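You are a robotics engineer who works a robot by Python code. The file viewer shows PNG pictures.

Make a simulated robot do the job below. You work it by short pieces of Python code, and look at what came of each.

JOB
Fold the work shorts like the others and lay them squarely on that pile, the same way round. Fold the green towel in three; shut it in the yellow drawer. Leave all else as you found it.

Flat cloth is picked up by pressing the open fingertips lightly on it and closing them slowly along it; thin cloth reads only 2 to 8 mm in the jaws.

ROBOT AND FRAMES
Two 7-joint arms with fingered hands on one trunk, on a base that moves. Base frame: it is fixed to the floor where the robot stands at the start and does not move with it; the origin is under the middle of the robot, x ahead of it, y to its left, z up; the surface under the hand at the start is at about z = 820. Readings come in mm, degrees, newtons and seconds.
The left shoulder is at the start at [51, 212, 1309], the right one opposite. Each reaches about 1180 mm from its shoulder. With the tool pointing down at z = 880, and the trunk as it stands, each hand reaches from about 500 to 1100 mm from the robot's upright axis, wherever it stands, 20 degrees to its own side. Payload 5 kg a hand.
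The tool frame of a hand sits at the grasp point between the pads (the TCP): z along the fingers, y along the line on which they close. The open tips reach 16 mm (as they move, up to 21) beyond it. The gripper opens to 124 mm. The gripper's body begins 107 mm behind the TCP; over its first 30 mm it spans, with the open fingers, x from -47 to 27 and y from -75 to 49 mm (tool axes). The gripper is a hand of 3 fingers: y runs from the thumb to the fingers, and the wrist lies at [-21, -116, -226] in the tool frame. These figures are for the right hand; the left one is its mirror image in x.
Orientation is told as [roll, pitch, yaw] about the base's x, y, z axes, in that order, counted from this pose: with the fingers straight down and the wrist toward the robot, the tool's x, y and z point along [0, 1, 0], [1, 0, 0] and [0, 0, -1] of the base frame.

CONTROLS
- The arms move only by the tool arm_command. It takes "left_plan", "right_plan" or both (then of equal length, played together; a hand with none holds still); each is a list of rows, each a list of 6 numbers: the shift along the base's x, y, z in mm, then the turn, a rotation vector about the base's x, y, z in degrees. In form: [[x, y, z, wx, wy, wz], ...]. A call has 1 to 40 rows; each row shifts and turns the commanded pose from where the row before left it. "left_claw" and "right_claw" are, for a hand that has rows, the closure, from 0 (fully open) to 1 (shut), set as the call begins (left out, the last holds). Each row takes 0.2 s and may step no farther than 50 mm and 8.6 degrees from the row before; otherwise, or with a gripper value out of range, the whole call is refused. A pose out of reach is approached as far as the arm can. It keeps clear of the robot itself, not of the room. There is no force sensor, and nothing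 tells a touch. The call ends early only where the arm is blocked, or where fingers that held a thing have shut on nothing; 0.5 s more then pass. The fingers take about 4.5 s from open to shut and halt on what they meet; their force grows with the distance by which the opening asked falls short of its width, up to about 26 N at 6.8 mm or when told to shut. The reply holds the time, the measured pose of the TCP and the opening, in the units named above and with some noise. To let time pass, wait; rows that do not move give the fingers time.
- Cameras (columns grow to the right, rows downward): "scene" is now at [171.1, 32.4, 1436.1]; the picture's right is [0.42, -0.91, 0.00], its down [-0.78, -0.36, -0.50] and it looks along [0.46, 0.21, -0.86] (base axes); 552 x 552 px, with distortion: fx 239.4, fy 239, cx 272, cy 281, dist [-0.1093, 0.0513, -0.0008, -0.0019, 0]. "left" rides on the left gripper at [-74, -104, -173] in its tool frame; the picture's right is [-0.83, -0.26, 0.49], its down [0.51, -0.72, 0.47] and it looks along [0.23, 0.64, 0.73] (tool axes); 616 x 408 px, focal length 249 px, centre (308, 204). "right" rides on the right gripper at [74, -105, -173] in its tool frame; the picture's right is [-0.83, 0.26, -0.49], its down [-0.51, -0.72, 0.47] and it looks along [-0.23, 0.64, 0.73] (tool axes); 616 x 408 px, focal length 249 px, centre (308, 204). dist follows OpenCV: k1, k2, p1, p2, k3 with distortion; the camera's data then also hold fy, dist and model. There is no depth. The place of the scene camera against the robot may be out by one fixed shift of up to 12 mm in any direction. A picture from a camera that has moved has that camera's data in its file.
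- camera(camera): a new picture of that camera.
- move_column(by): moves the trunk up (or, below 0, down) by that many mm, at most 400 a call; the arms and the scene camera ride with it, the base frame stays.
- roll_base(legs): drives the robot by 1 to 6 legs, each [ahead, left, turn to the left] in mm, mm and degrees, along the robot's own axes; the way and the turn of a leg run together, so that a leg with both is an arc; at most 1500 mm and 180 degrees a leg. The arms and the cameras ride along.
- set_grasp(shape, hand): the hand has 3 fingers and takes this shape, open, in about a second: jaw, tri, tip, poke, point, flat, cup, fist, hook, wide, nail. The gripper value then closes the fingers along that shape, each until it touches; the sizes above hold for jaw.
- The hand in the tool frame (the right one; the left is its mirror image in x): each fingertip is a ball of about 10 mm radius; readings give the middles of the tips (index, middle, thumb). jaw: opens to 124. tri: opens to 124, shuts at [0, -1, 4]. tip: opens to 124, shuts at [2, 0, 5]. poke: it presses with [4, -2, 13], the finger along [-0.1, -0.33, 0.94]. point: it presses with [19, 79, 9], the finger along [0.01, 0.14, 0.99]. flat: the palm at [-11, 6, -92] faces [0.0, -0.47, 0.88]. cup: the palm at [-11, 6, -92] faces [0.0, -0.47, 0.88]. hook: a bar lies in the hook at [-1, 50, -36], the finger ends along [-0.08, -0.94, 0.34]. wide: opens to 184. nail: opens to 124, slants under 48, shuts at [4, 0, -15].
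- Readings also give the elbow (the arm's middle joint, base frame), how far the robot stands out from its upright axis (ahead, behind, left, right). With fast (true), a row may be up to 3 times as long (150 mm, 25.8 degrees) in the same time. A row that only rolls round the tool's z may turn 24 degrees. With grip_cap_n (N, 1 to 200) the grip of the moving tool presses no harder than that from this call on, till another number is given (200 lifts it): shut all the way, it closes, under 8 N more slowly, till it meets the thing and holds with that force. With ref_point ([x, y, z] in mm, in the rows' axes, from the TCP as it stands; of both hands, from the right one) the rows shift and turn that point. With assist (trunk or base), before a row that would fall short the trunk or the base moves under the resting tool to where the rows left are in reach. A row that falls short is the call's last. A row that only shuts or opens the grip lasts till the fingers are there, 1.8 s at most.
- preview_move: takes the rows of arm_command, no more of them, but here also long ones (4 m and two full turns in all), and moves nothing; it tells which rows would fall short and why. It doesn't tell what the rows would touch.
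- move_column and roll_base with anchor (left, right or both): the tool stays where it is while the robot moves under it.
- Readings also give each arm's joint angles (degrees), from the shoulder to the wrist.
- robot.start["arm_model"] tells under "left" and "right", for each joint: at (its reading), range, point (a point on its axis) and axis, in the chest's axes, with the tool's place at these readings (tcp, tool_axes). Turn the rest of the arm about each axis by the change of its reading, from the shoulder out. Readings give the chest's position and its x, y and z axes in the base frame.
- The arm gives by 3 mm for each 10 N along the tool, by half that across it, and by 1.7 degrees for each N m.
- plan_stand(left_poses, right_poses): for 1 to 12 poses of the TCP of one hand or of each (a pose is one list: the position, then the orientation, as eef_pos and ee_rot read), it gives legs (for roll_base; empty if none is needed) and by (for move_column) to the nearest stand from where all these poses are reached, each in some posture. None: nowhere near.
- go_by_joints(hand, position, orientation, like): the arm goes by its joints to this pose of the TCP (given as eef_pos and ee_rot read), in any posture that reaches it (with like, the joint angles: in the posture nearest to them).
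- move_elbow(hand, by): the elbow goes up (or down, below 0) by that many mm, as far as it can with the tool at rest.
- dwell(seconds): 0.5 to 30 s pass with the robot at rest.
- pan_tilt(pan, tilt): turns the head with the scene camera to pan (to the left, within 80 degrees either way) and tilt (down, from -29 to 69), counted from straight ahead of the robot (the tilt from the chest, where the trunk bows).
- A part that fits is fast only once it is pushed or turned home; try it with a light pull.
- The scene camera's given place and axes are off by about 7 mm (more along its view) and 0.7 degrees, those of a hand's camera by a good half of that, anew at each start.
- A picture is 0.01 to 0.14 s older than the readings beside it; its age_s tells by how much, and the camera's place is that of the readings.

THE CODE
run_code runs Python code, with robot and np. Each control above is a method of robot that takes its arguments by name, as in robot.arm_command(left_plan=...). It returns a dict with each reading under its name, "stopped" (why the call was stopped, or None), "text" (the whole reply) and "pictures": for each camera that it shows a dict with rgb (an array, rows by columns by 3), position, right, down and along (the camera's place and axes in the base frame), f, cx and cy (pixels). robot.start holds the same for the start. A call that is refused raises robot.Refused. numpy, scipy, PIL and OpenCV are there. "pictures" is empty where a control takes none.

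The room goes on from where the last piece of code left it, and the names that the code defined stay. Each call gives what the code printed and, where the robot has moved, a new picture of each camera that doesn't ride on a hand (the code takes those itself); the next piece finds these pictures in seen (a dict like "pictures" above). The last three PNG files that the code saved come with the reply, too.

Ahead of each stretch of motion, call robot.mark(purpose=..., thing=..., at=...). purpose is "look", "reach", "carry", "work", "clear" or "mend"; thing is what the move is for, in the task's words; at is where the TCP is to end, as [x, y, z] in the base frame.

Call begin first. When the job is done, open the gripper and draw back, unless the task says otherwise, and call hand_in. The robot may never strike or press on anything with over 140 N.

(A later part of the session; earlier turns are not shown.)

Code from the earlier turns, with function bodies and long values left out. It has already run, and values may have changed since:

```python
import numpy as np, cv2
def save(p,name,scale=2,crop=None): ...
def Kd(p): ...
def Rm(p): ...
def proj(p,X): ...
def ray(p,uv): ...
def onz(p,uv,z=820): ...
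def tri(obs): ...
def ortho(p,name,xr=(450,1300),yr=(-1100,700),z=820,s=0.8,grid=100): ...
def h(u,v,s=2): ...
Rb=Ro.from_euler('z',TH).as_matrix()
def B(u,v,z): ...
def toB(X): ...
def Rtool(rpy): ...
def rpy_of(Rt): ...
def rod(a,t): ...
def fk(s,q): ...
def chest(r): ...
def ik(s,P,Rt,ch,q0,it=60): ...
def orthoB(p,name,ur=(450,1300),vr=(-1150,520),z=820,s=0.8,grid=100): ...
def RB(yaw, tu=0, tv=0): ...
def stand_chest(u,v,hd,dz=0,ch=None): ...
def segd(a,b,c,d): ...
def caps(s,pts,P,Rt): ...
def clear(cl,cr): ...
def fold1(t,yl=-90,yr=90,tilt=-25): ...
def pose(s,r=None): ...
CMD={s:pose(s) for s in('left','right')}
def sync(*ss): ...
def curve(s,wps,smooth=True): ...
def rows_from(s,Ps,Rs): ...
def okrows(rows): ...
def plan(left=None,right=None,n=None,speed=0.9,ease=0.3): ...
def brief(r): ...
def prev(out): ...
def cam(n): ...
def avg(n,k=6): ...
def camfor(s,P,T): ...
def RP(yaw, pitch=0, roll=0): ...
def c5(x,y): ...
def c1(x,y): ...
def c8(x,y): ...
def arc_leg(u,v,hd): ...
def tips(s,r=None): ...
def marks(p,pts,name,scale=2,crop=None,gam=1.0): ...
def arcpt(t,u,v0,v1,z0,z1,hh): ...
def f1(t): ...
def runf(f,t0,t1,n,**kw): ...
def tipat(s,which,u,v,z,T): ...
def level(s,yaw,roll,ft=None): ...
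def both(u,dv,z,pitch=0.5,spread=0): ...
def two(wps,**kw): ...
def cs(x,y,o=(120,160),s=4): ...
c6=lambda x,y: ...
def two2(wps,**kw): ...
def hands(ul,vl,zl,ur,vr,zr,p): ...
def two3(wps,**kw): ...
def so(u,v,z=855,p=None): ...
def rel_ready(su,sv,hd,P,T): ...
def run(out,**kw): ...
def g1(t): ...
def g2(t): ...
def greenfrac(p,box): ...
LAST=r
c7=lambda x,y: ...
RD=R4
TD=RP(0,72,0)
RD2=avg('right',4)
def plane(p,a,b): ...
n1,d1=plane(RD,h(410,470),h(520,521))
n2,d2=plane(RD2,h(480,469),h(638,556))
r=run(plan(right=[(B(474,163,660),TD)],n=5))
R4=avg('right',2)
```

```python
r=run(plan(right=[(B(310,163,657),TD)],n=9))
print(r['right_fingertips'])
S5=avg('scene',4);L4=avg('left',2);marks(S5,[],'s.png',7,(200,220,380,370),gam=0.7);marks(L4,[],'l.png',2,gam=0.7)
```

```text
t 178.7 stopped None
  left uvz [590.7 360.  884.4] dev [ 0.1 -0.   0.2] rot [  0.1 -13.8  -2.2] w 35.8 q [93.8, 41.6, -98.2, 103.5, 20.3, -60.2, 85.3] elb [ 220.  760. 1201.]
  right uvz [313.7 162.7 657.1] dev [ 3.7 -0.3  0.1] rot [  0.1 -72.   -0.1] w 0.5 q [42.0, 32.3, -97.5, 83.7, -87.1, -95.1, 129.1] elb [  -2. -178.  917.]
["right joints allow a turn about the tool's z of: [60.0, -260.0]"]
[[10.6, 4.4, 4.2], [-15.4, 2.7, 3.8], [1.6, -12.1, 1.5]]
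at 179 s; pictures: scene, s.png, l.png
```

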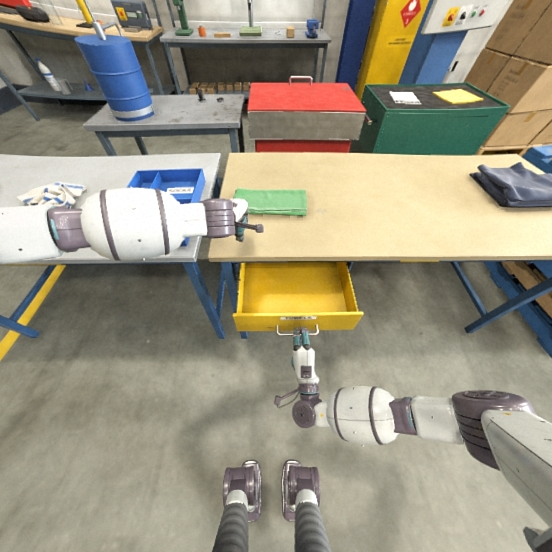

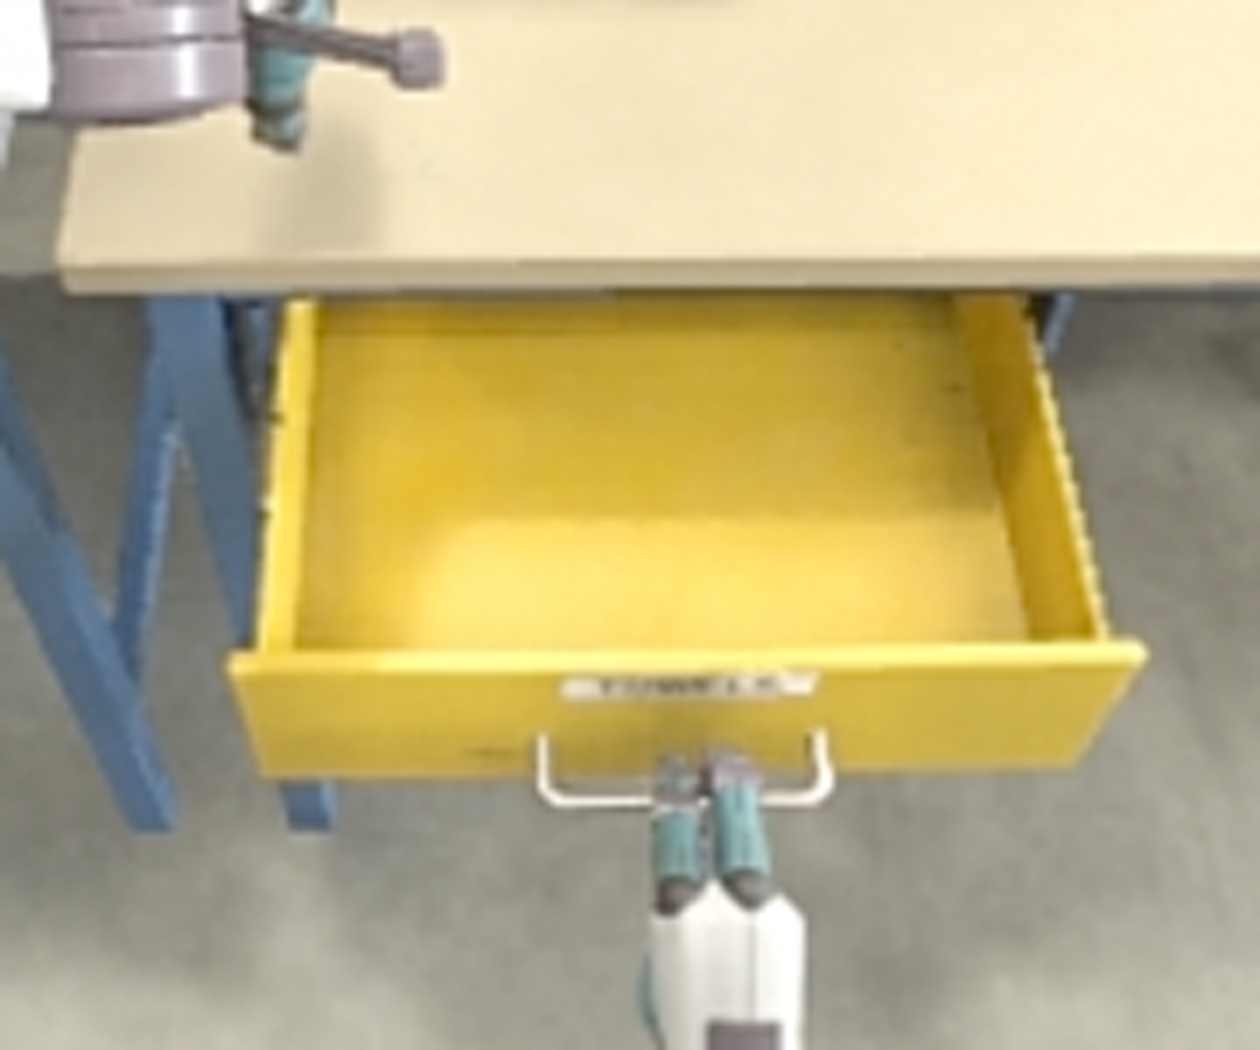

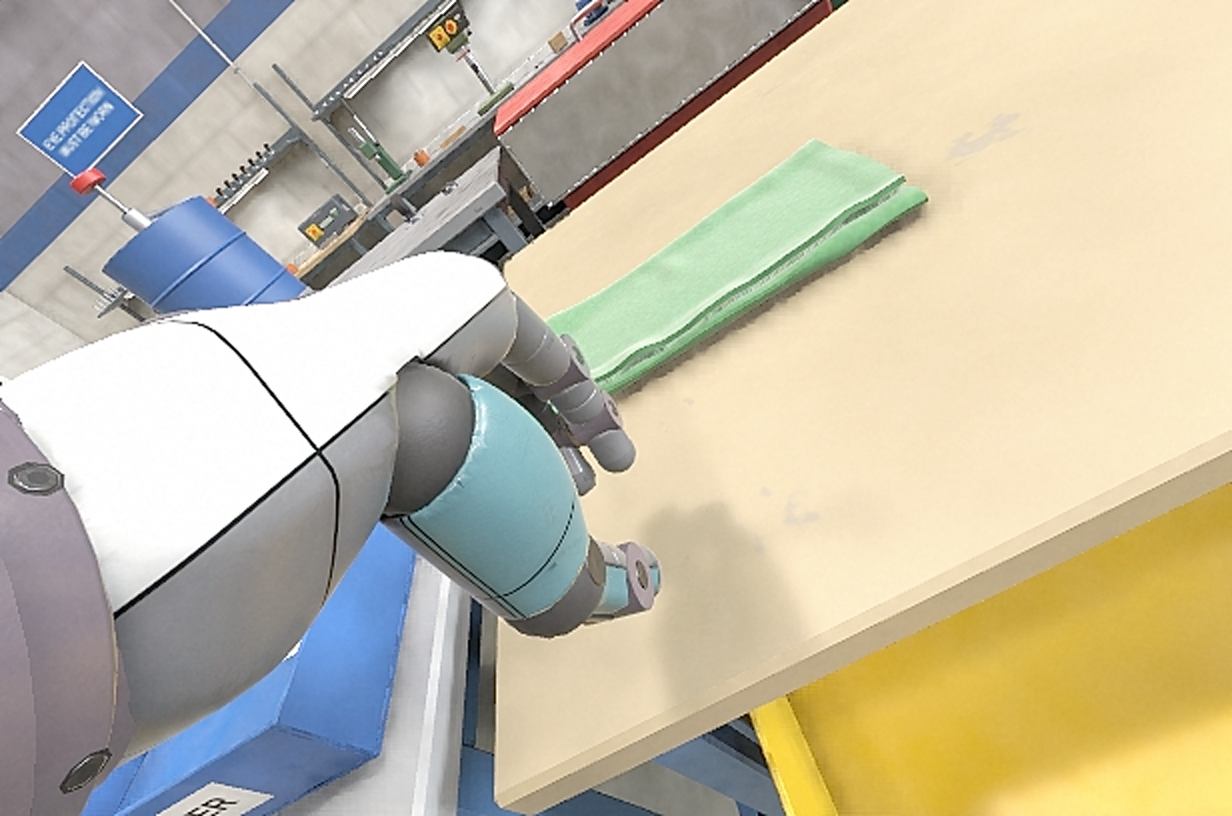

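```python
c7b=lambda x,y:cs(x,y,(200,220),7)
print('back',toB(onz(S5,[c7b(320,334),c7b(600,334),c7b(960,332)],620)),'front top',toB(onz(S5,[c7b(228,660),c7b(1147,655),c7b(280,650),c7b(1095,640)],733)))
for u in(292,276,260,244,228):
    r=run(plan(right=[(B(u,163,657),TD)],n=1),quiet=True)
    dv=toB(pose('right')[0]-B(u,163,657));print(u,dv,r['right_grip_width'],r['stopped'])
    if dv[0]>7.5 or r['stopped']:break
S5=avg('scene',4);L4=avg('left',2);marks(S5,[],'s.png',7,(200,220,380,370),gam=0.7)
```

```text
back [[634.7 369.  620. ]
 [632.4 193.6 620. ]
 [631.6 -34.8 620. ]] front top [[348.8 388.  733. ]
 [343.9 -53.2 733. ]
 [353.9 363.5 733. ]
 [352.6 -29.2 733. ]]
292 [ 4.5 -1.2 -0.1] 0.3 None
276 [ 4.8 -1.  -0.2] 0.3 None
260 [ 4.5  0.1 -0.2] 0.3 None
244 [ 4.5  0.2 -0.2] 0.0 None
228 [4.4 0.2 0.3] 0.0 None
at 182 s; pictures: scene, s.png
```

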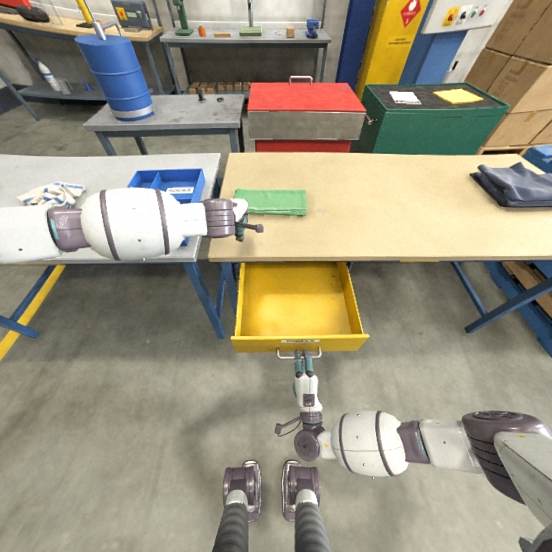

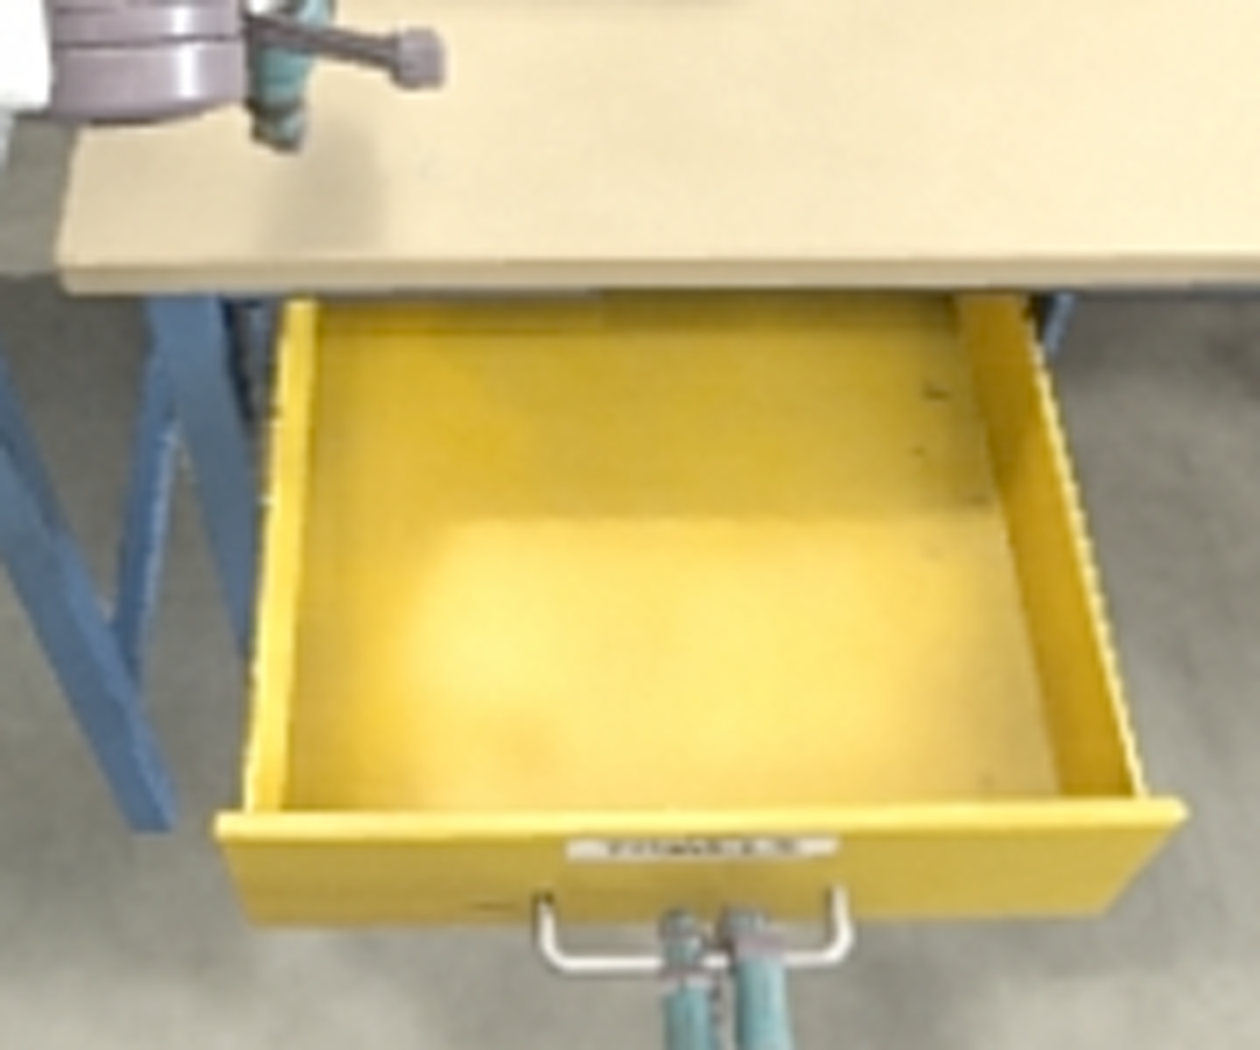

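```python
for u in(212,196):
    r=run(plan(right=[(B(u,163,657),TD)],n=1),quiet=True)
    dv=toB(pose('right')[0]-B(u,163,657));print(u,dv,r['right_grip_width'],r['stopped'])
    if dv[0]>7.5 or r['stopped']:break
UH=toB(pose('right')[0])[0];print('hand at',UH)
robot.mark(purpose="clear",thing="yellow drawer",at=list(B(UH-30,160,670)))
r=run(plan(right=[(B(UH-1,163,657),TD)],n=5),right_claw=0.72)
S5=avg('scene',4);marks(S5,[],'s.png',7,(200,220,380,390),gam=0.7)
orthoB(S5,'s2.png',ur=(620,1020),vr=(0,520),z=832,s=1.8,grid=50)
w=[(B(UH-30,160,668),RP(0,68,0)),(B(UH-20,155,760),RP(0,45,0)),(B(330,150,860),RP(0,20,0)),(B(600,150,905),RP(0,5,0)),(B(755,150,880),RP(0,1,0))]
pr=robot.preview_move(right_plan=rows_from('right',[a for a,b in w],[b for a,b in w]));print(pr['text'])
```

```text
212 [4.1 1.2 0.1] 0.0 None
196 [3.8 1.4 0.2] 0.0 None
hand at 199.78364495658735
t 185.6 stopped None
  left uvz [590.4 360.2 884.8] dev [-0.2  0.1  0.6] rot [  0.1 -13.8  -2.2] w 35.8 q [93.8, 41.5, -98.2, 103.5, 20.3, -60.2, 85.3] elb [ 220.  760. 1202.]
  right uvz [198.7 163.1 657.5] dev [-0.   0.1  0.5] rot [  0.3 -72.   -0.3] w 35.2 q [32.9, 34.5, -97.1, 88.8, -95.0, -100.0, 125.2] elb [ -68. -193.  907.]
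["right joints allow a turn about the tool's z of: [60.0, -240.0]"]
every row is in reach
right fingertips at the last pose, as now bent (base frame): [[741.0, 296.0, 875.0], [746.0, 272.0, 875.0], [688.0, 278.0, 875.0]]
at 186 s; pictures: scene, s.png, s2.png
```

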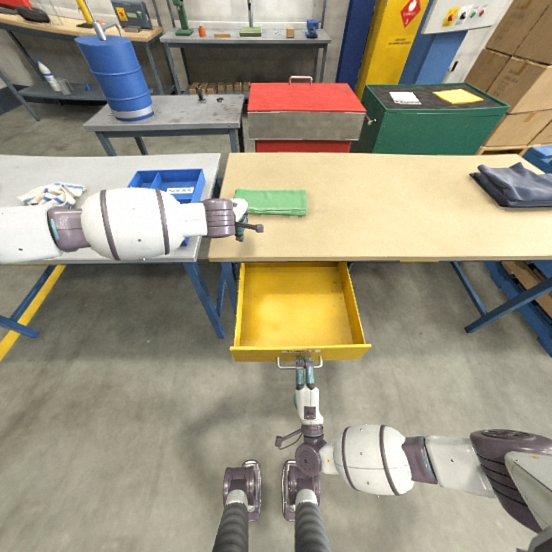

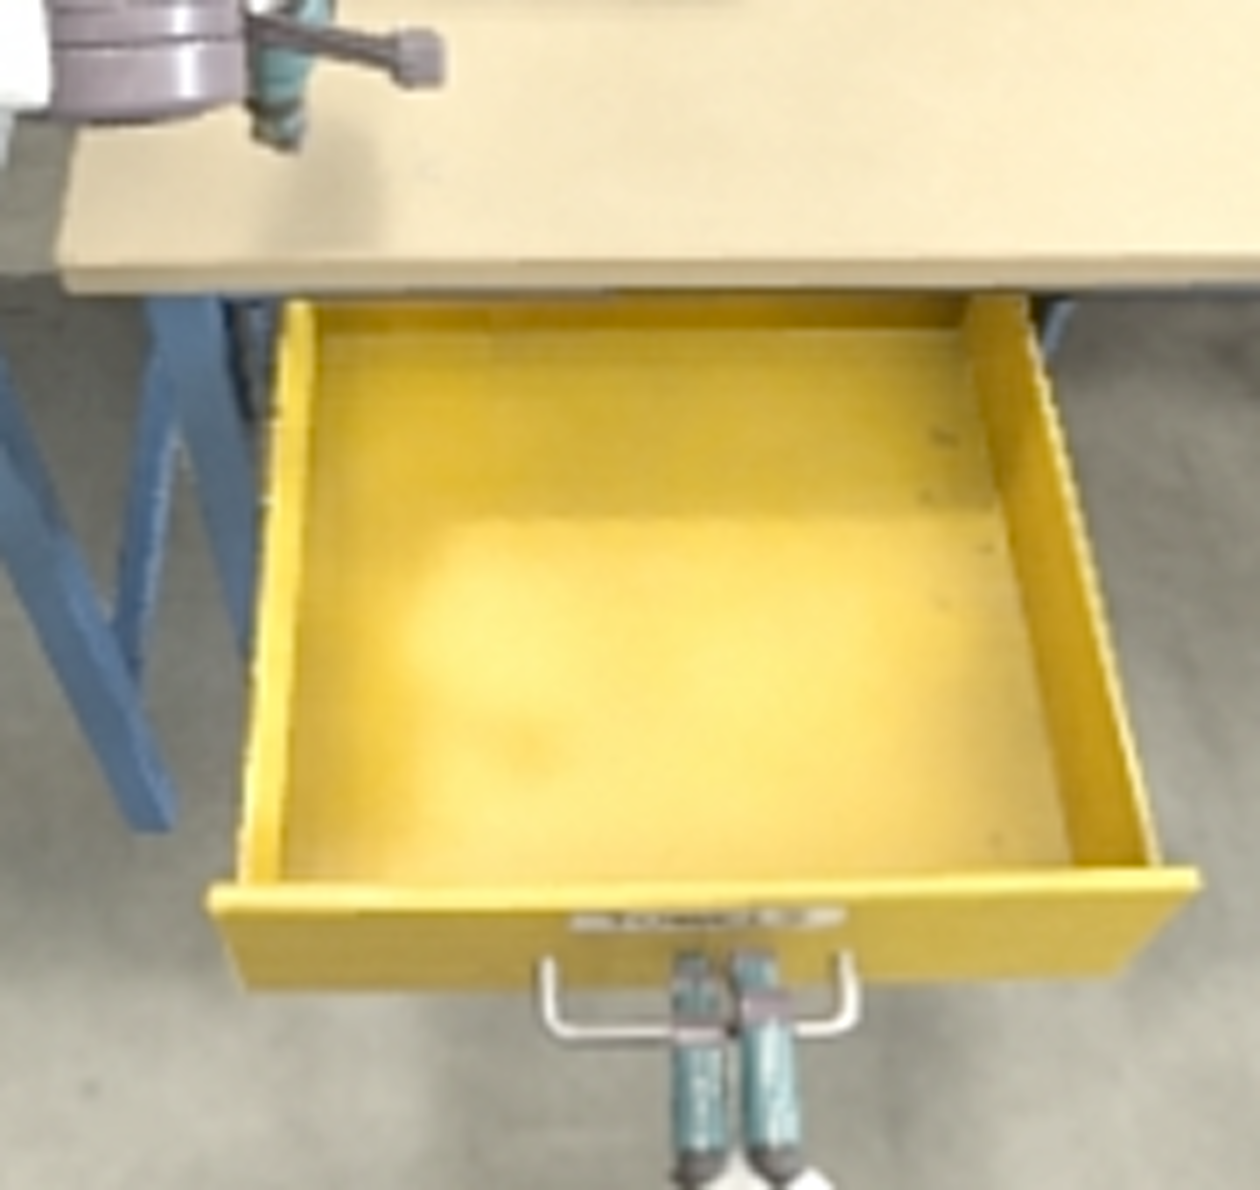

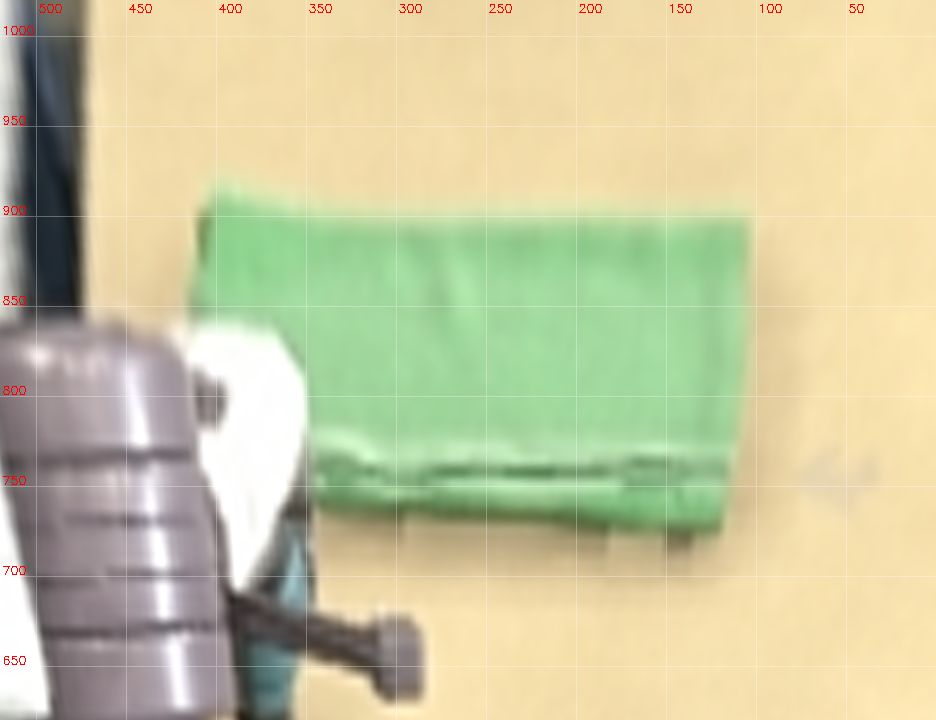

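```python
print(LAST['text'])
p=cam('scene')
from PIL import Image
Image.fromarray(p['rgb']).resize((1104,1104),Image.LANCZOS).save('s.png')
pl=cam('left'); Image.fromarray(pl['rgb']).resize((1232,816),Image.LANCZOS).save('l.png')
pr=cam('right'); Image.fromarray(pr['rgb']).resize((1232,816),Image.LANCZOS).save('r.png')
```

```text
time_s: 185.6
left_eef_pos: [516.1, 460.4, 884.8]
left_ee_rot: [0.1, -13.8, 8.1]
left_grip_width: 35.8
left_shape: jaw
left_fingertips: [[-7.6, 27.4, 4.9], [15.5, 26.6, 4.9], [-0.1, -28.7, 4.1]]
left_joint angles: [93.8, 41.5, -98.2, 103.5, 20.3, -60.2, 85.3]
left_elbow: [80.0, 787.2, 1202.1]
right_eef_pos: [166.2, 196.2, 657.5]
right_ee_rot: [0.3, -72.0, 10.1]
right_grip_width: 35.2
right_shape: jaw
right_fingertips: [[7.9, 27.6, 4.4], [-15.8, 27.1, 4.5], [-0.1, -28.6, 2.8]]
right_joint angles: [32.9, 34.5, -97.1, 88.8, -95.0, -100.0, 125.2]
right_elbow: [-32.2, -202.0, 907.0]
right joints allow a turn about the tool's z of: [60.0, -240.0]
trunk travel left (down, up): [-498.0, 65.0]
robot x, y, heading: [-244.6, 218.6, 9.7]
stands out: [850.0, 260.0, 580.0, 540.0]
chest position: [-215.2, 227.2, 1318.4]
chest axes: [[0.9279, 0.1578, -0.3377], [-0.1676, 0.9859, 0.0], [0.3329, 0.0566, 0.9413]]
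head pan, tilt: [0.0, 55.0]
at 186 s; pictures: s.png, l.png, r.png
```

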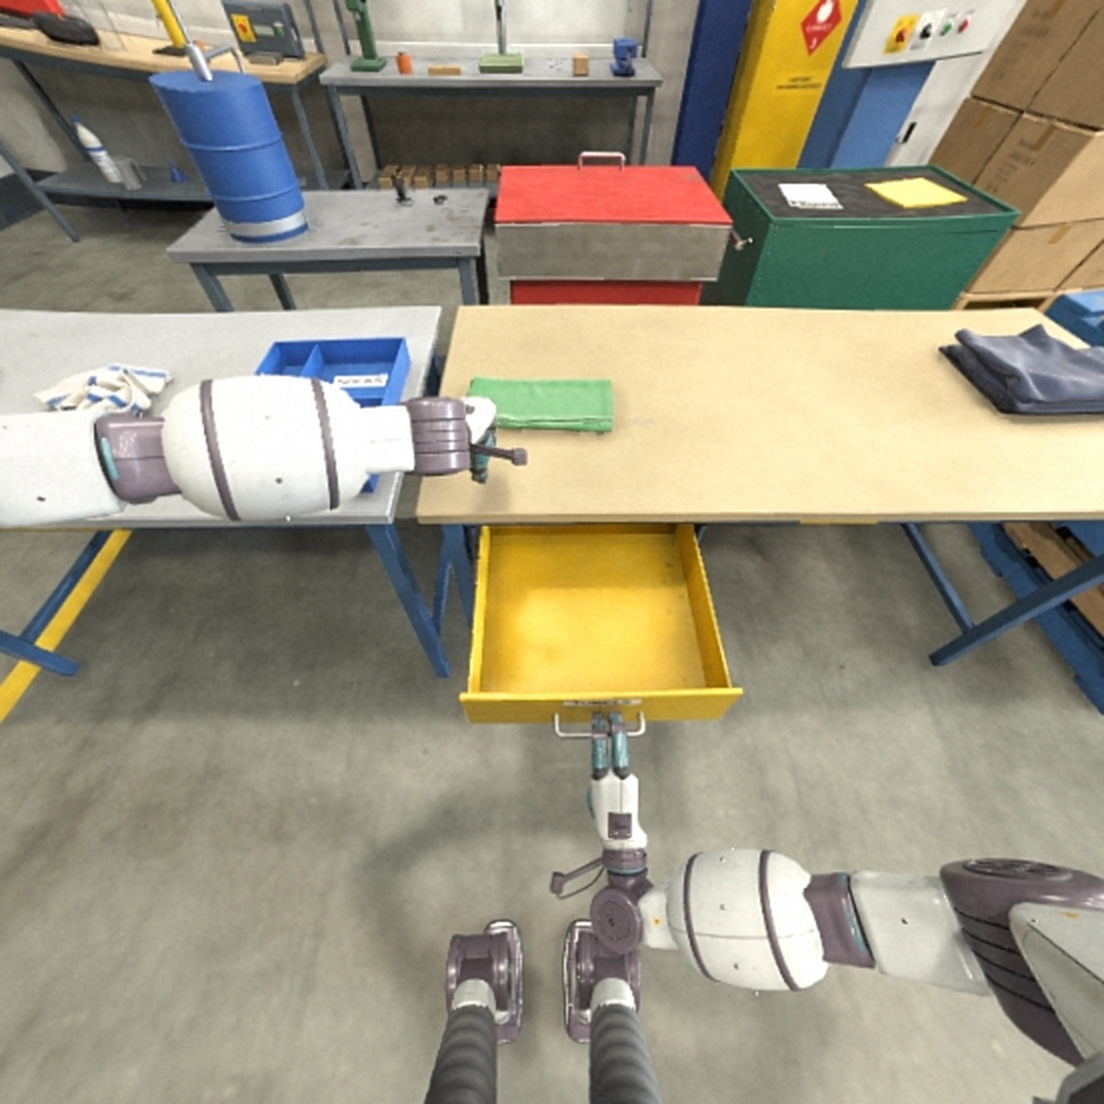

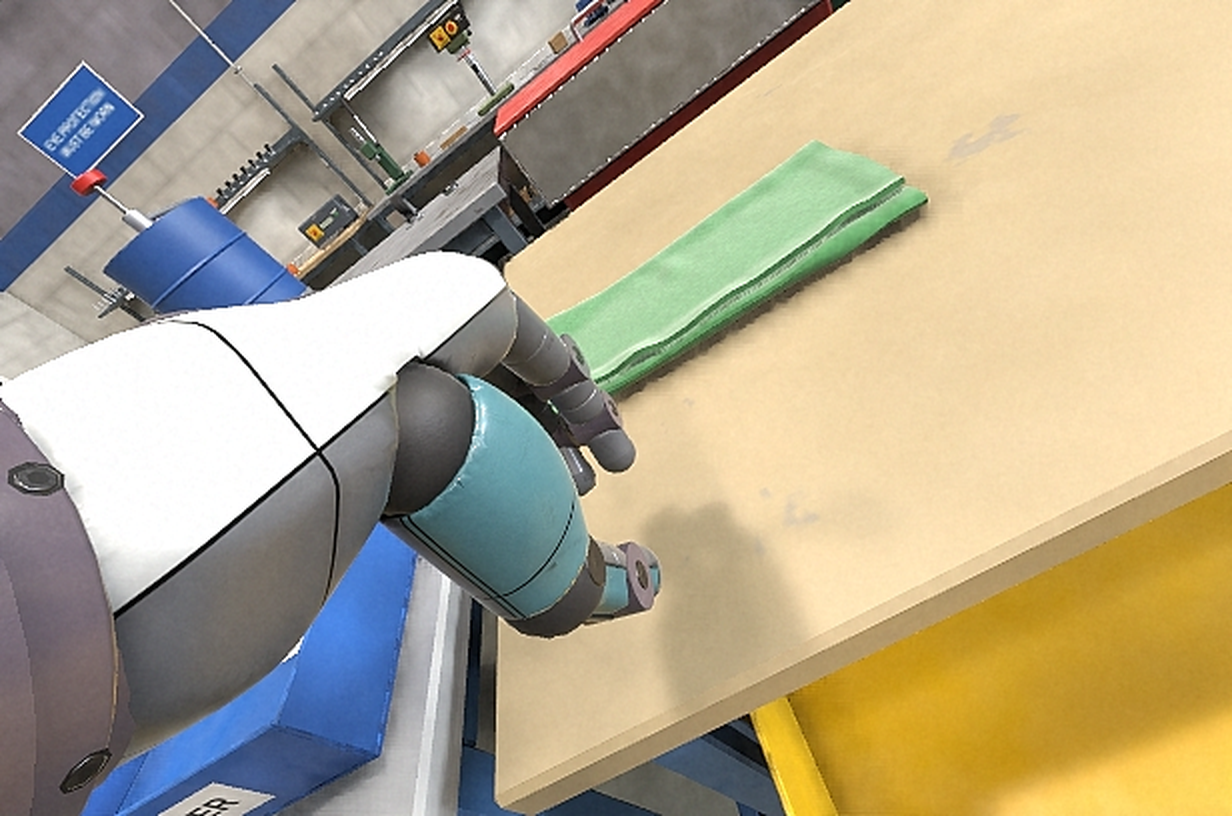

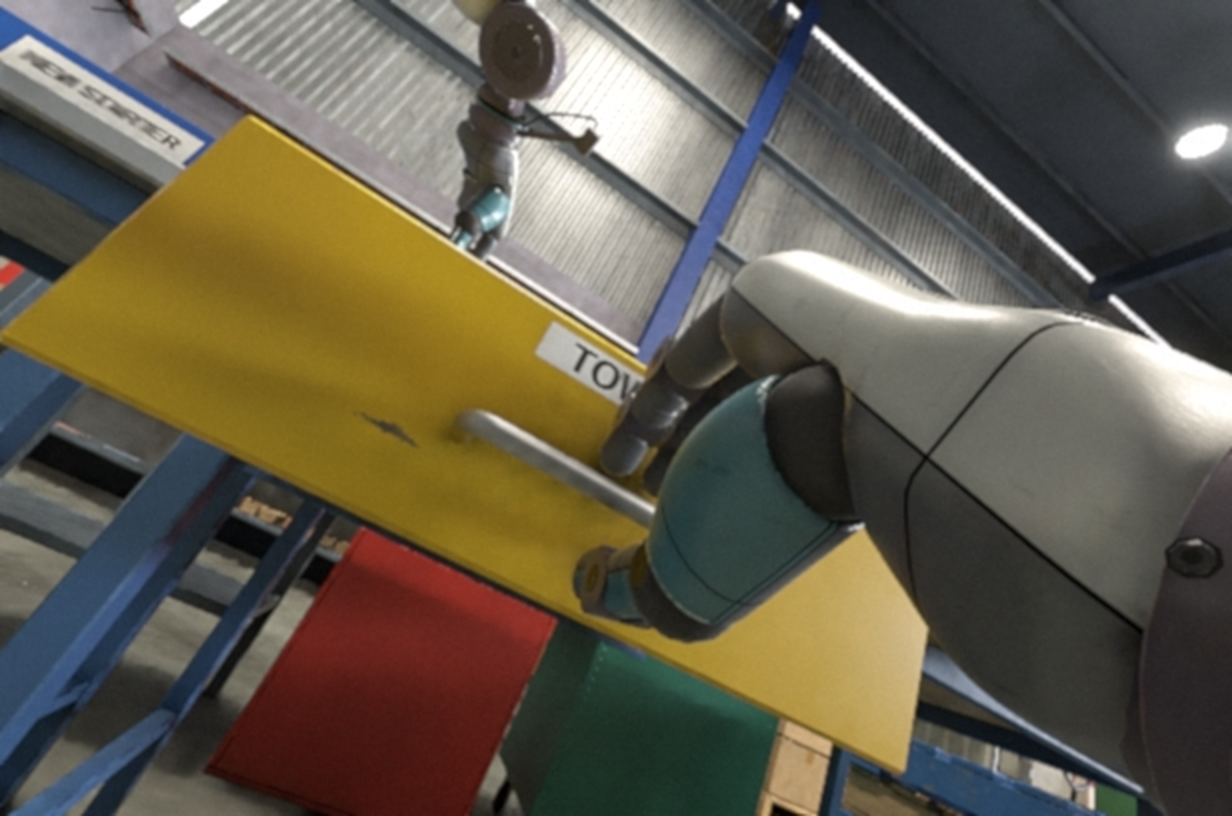

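```python
print(CMD['right'][0],toB(CMD['right'][0]),toB(CMD['left'][0]))
o=plan(right=[(B(UH-30,161,667),RP(0,69)),(B(UH-25,157,760),RP(0,46)),(B(330,152,865),RP(0,21)),(B(600,148,905),RP(0,6)),(B(757,146,875),RP(0,1))],
       left=[(B(690,372,890),RP(0,7)),(B(775,380,878),RP(0,2))])
for P,T in zip(*o['right']): print(toB(P).round(),rpy_of(Rb.T@T))
pv=robot.preview_move(left_plan=rows_from('left',*o['left']),right_plan=rows_from('right',*o['right']))
print(pv['text'])
```

```text
[166.3 196.1 657. ] [198.8 163.  657. ] [590.6 360.1 884.2]
[170. 161. 666.] [  0.  -69.3  -0. ]
[170. 160. 682.] [  0.  -64.3  -0. ]
[171. 159. 705.] [  0.  -58.5  -0. ]
[172. 158. 733.] [  0.  -52.4   0. ]
[175. 157. 760.] [  0. -46.  -0.]
[188. 156. 786.] [ -0.  -40.8   0. ]
[220. 155. 813.] [ -0.  -35.4  -0. ]
[262. 154. 838.] [ -0.  -29.8   0. ]
[307. 153. 858.] [ -0.  -24.2   0. ]
[347. 152. 870.] [ -0. -20.   0.]
[388. 151. 879.] [ -0.  -17.6   0. ]
[430. 150. 888.] [ -0.  -15.2   0. ]
[473. 150. 895.] [ -0.  -12.9  -0. ]
[515. 149. 900.] [ -0.  -10.6  -0. ]
[556. 149. 904.] [ 0.  -8.4 -0. ]
[595. 148. 905.] [-0.  -6.3  0. ]
[632. 148. 903.] [ 0. -5. -0.]
[667. 147. 898.] [ 0.  -3.9 -0. ]
[700. 147. 891.] [ 0.  -2.8 -0. ]
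[730. 146. 883.] [-0.  -1.9 -0. ]
[757. 146. 875.] [ 0. -1. -0.]
every row is in reach
left fingertips at the last pose, as now bent (base frame): [[722.0, 510.0, 875.0], [718.0, 532.0, 875.0], [667.0, 508.0, 874.0]]
right fingertips at the last pose, as now bent (base frame): [[744.0, 292.0, 870.0], [748.0, 269.0, 870.0], [691.0, 274.0, 870.0]]
at 186 s; pictures: scene
```

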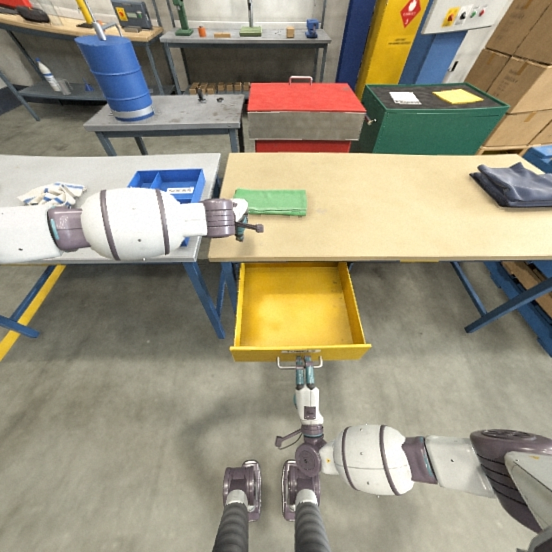

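```python
robot.mark(purpose="reach",thing="green towel",at=list(B(757,146,875)))
r=run(o,left_claw=0.52,right_claw=0.52)
pl=avg('left',4);pr=avg('right',4);ps=avg('scene',4)
def gridpts(us,vs,z): return np.array([B(u,v,z) for u in us for v in vs])
marks(pl,[],'l.png');marks(pr,[],'r.png');marks(ps,[],'s.png',scale=5,crop=(200,150,360,270))
```

```text
t 190.2 stopped None
  left uvz [774.6 380.1 878.4] dev [-0.4  0.1  0.4] rot [-0.2 -2.2 -0.1] w 57.0 q [98.1, 24.7, -96.5, 60.8, 54.2, -46.7, 54.1] elb [ 292.  636. 1217.]
  right uvz [757.2 145.7 875.4] dev [ 0.2 -0.3  0.4] rot [ 0.2 -0.8  0.1] w 58.9 q [84.0, 22.3, -68.3, 62.6, 39.5, -58.6, 42.6] elb [ 259. -105. 1126.]
["left joints allow a turn about the tool's z of: [70.0, -80.0]", "right joints allow a turn about the tool's z of: [80.0, -70.0]"]
at 190 s; pictures: scene, l.png, r.png, s.png
```

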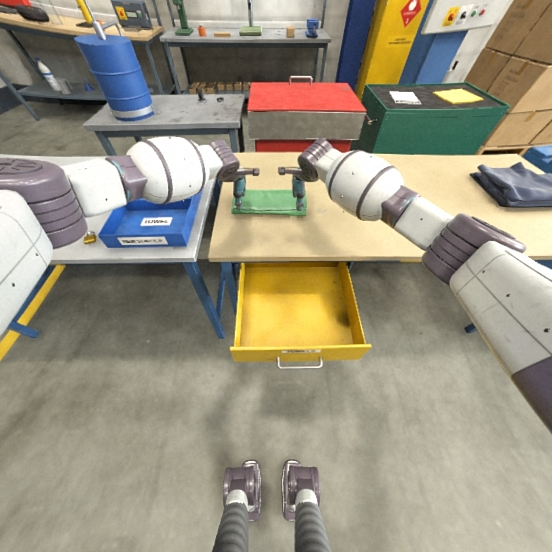

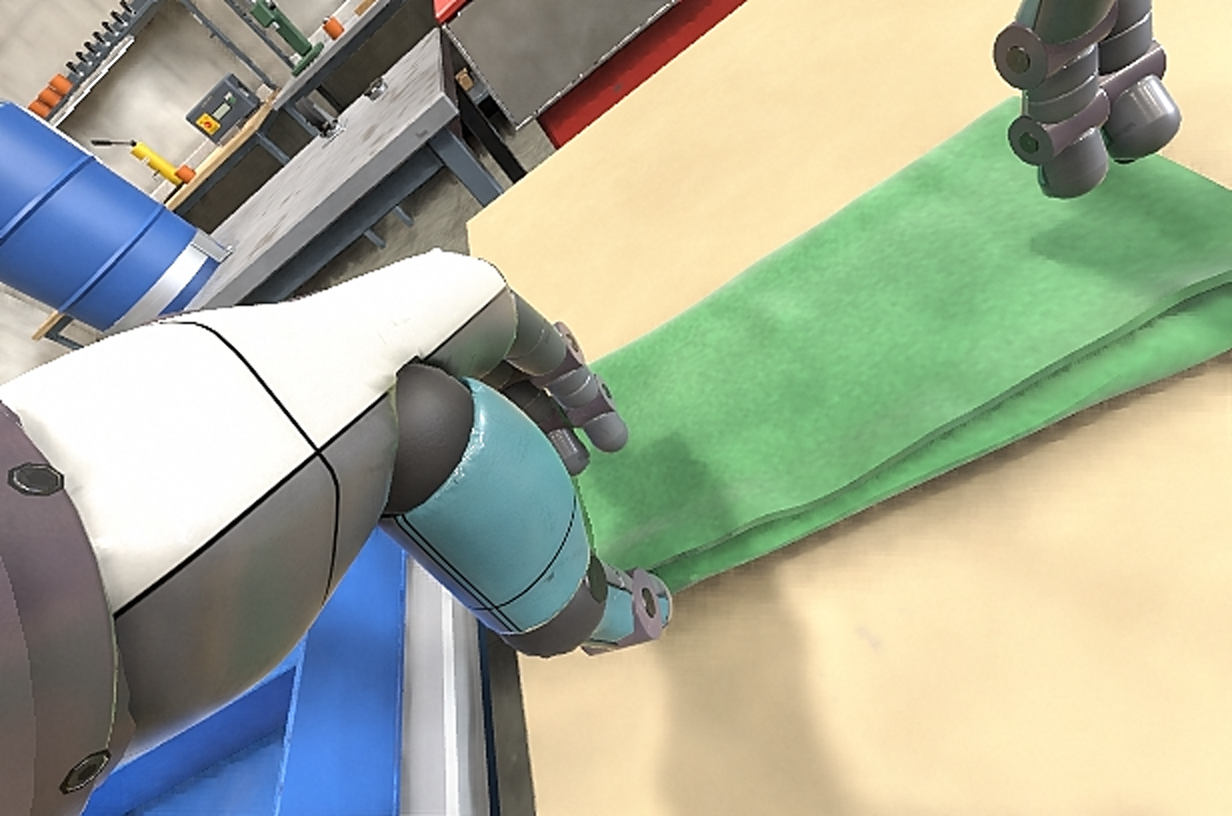

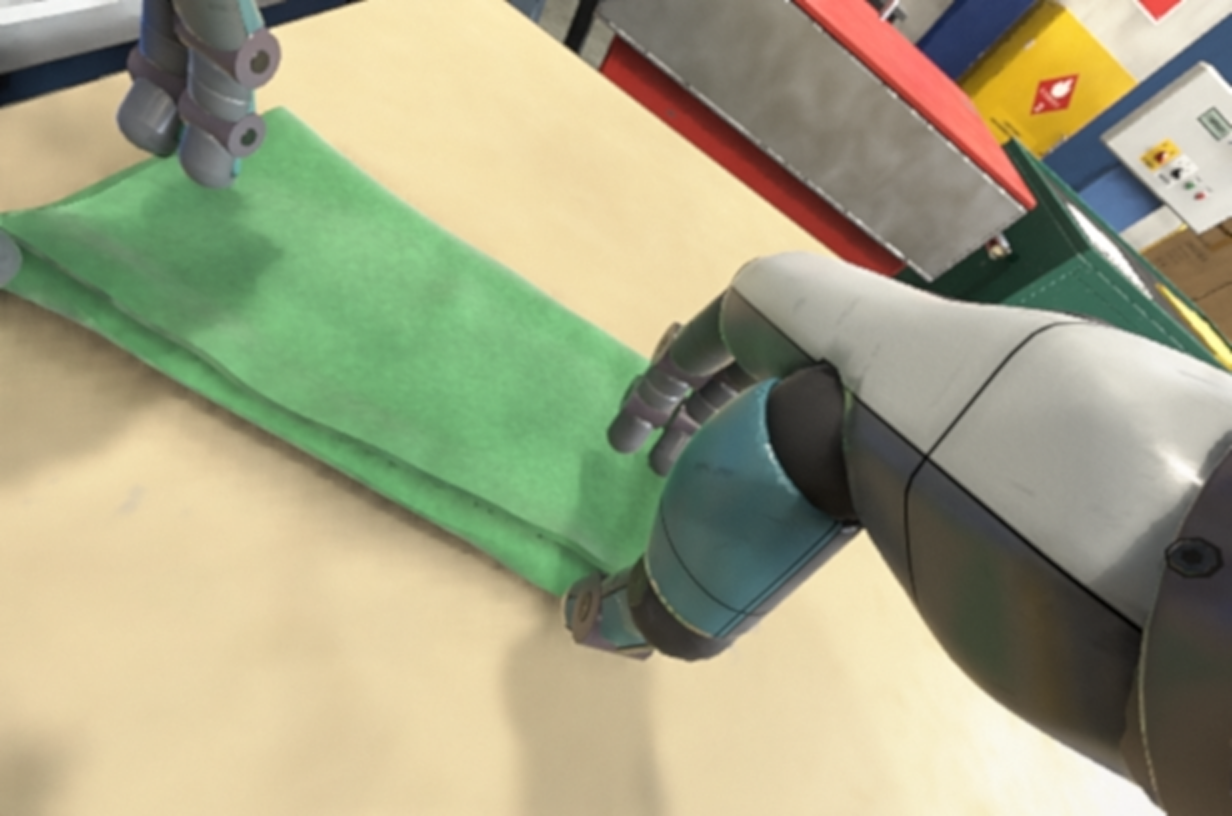

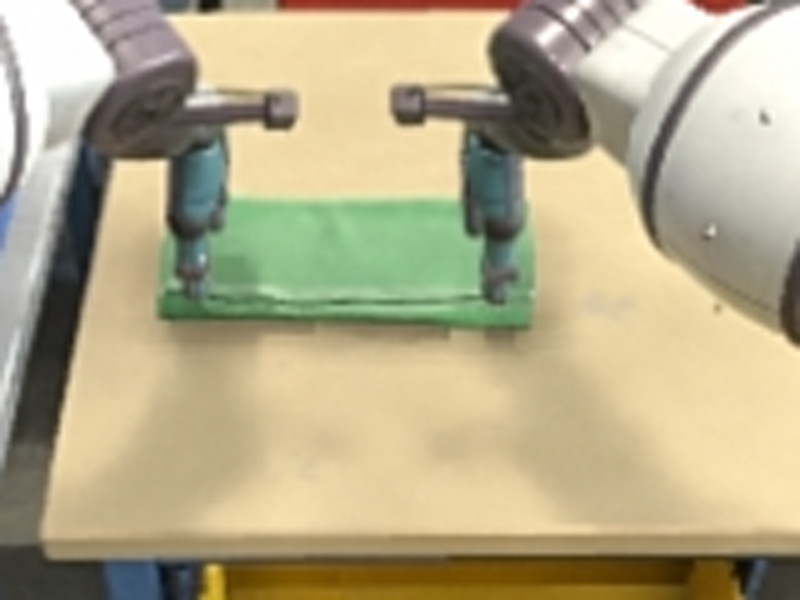

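```python
print('L fold',toB(onz(pl,[h(680,588),h(760,556),h(900,490),h(1100,400)],828)))
print('L flap',toB(onz(pl,[h(660,563),h(760,520),h(900,455),h(1100,335)],838)))
print('R fold',toB(onz(pr,[h(555,594),h(480,545),h(300,445),h(100,335)],828)))
print('R flap',toB(onz(pr,[h(600,563),h(540,528),h(400,460),h(250,385),h(110,297)],838)))
print(toB(tips('left')),toB(tips('right')))
orthoB(pl,'ol.png',ur=(680,950),vr=(60,480),z=832,s=2.5,grid=20)
orthoB(pr,'or.png',ur=(680,950),vr=(60,480),z=832,s=2.5,grid=20)
```

```text
L fold [[752.8 377.5 828. ]
 [749.8 337.4 828. ]
 [748.8 273.5 828. ]
 [746.2 197.3 828. ]]
L flap [[763.5 379.5 838. ]
 [760.1 329.1 838. ]
 [757.7 266.7 838. ]
 [764.3 183.7 838. ]]
R fold [[730.  146.9 828. ]
 [734.8 187.7 828. ]
 [738.7 272.6 828. ]
 [742.  352.7 828. ]]
R flap [[748.8 134.1 838. ]
 [750.4 167.7 838. ]
 [748.4 235.8 838. ]
 [747.2 299.1 838. ]
 [752.7 356.1 838. ]]
[[814.6 371.3 875.4]
 [814.2 395.2 875.8]
 [734.8 380.1 872.9]] [[796.6 153.8 870.8]
 [796.3 129.6 870.8]
 [715.7 145.5 870.8]]
at 190 s; pictures: ol.png, or.png
```

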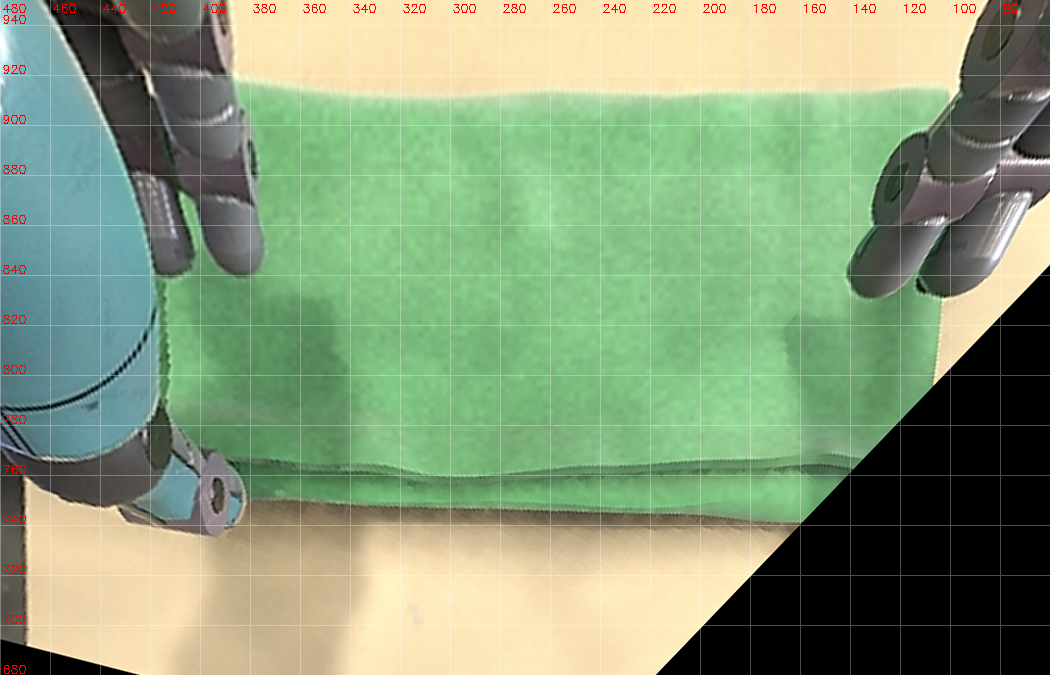

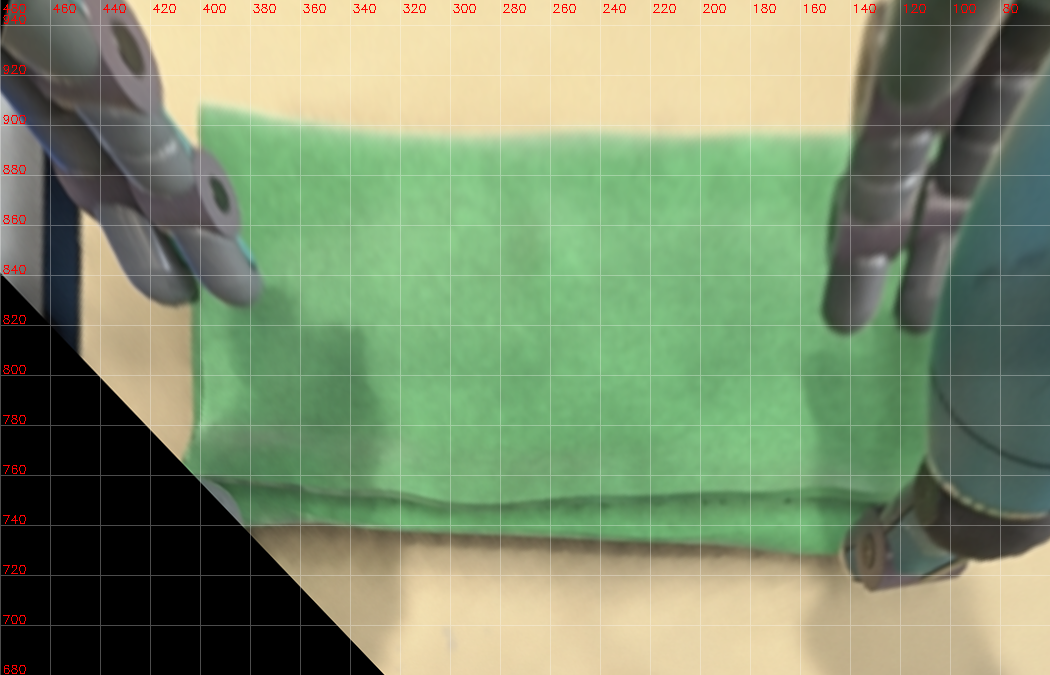

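```python
robot.mark(purpose="reach",thing="green towel",at=list(B(758,147,832)))
o=plan(left=[(B(777,380,835),RP(0,3))],right=[(B(758,147,832),RP(0,3))],n=4,ease=0.8)
r=run(o)
pl=cam('left');pr=cam('right')
marks(pl,[],'l.png');marks(pr,[],'r.png')
```

```text
t 191.5 stopped None
  left uvz [776.6 379.5 841. ] dev [-0.4 -0.5  6. ] rot [-0.2 -3.5 -0.1] w 57.6 q [95.7, 23.2, -97.9, 57.7, 51.5, -42.9, 56.2] elb [ 292.  624. 1197.]
  right uvz [757.6 147.  836.4] dev [-0.4 -0.   4.4] rot [ 0.  -3.4 -0.2] w 59.5 q [81.9, 21.7, -70.0, 60.9, 35.6, -53.6, 45.7] elb [ 253. -100. 1109.]
["left joints allow a turn about the tool's z of: [20.0, -70.0]", "right joints allow a turn about the tool's z of: [80.0, -70.0]"]
at 192 s; pictures: scene, l.png, r.png
```

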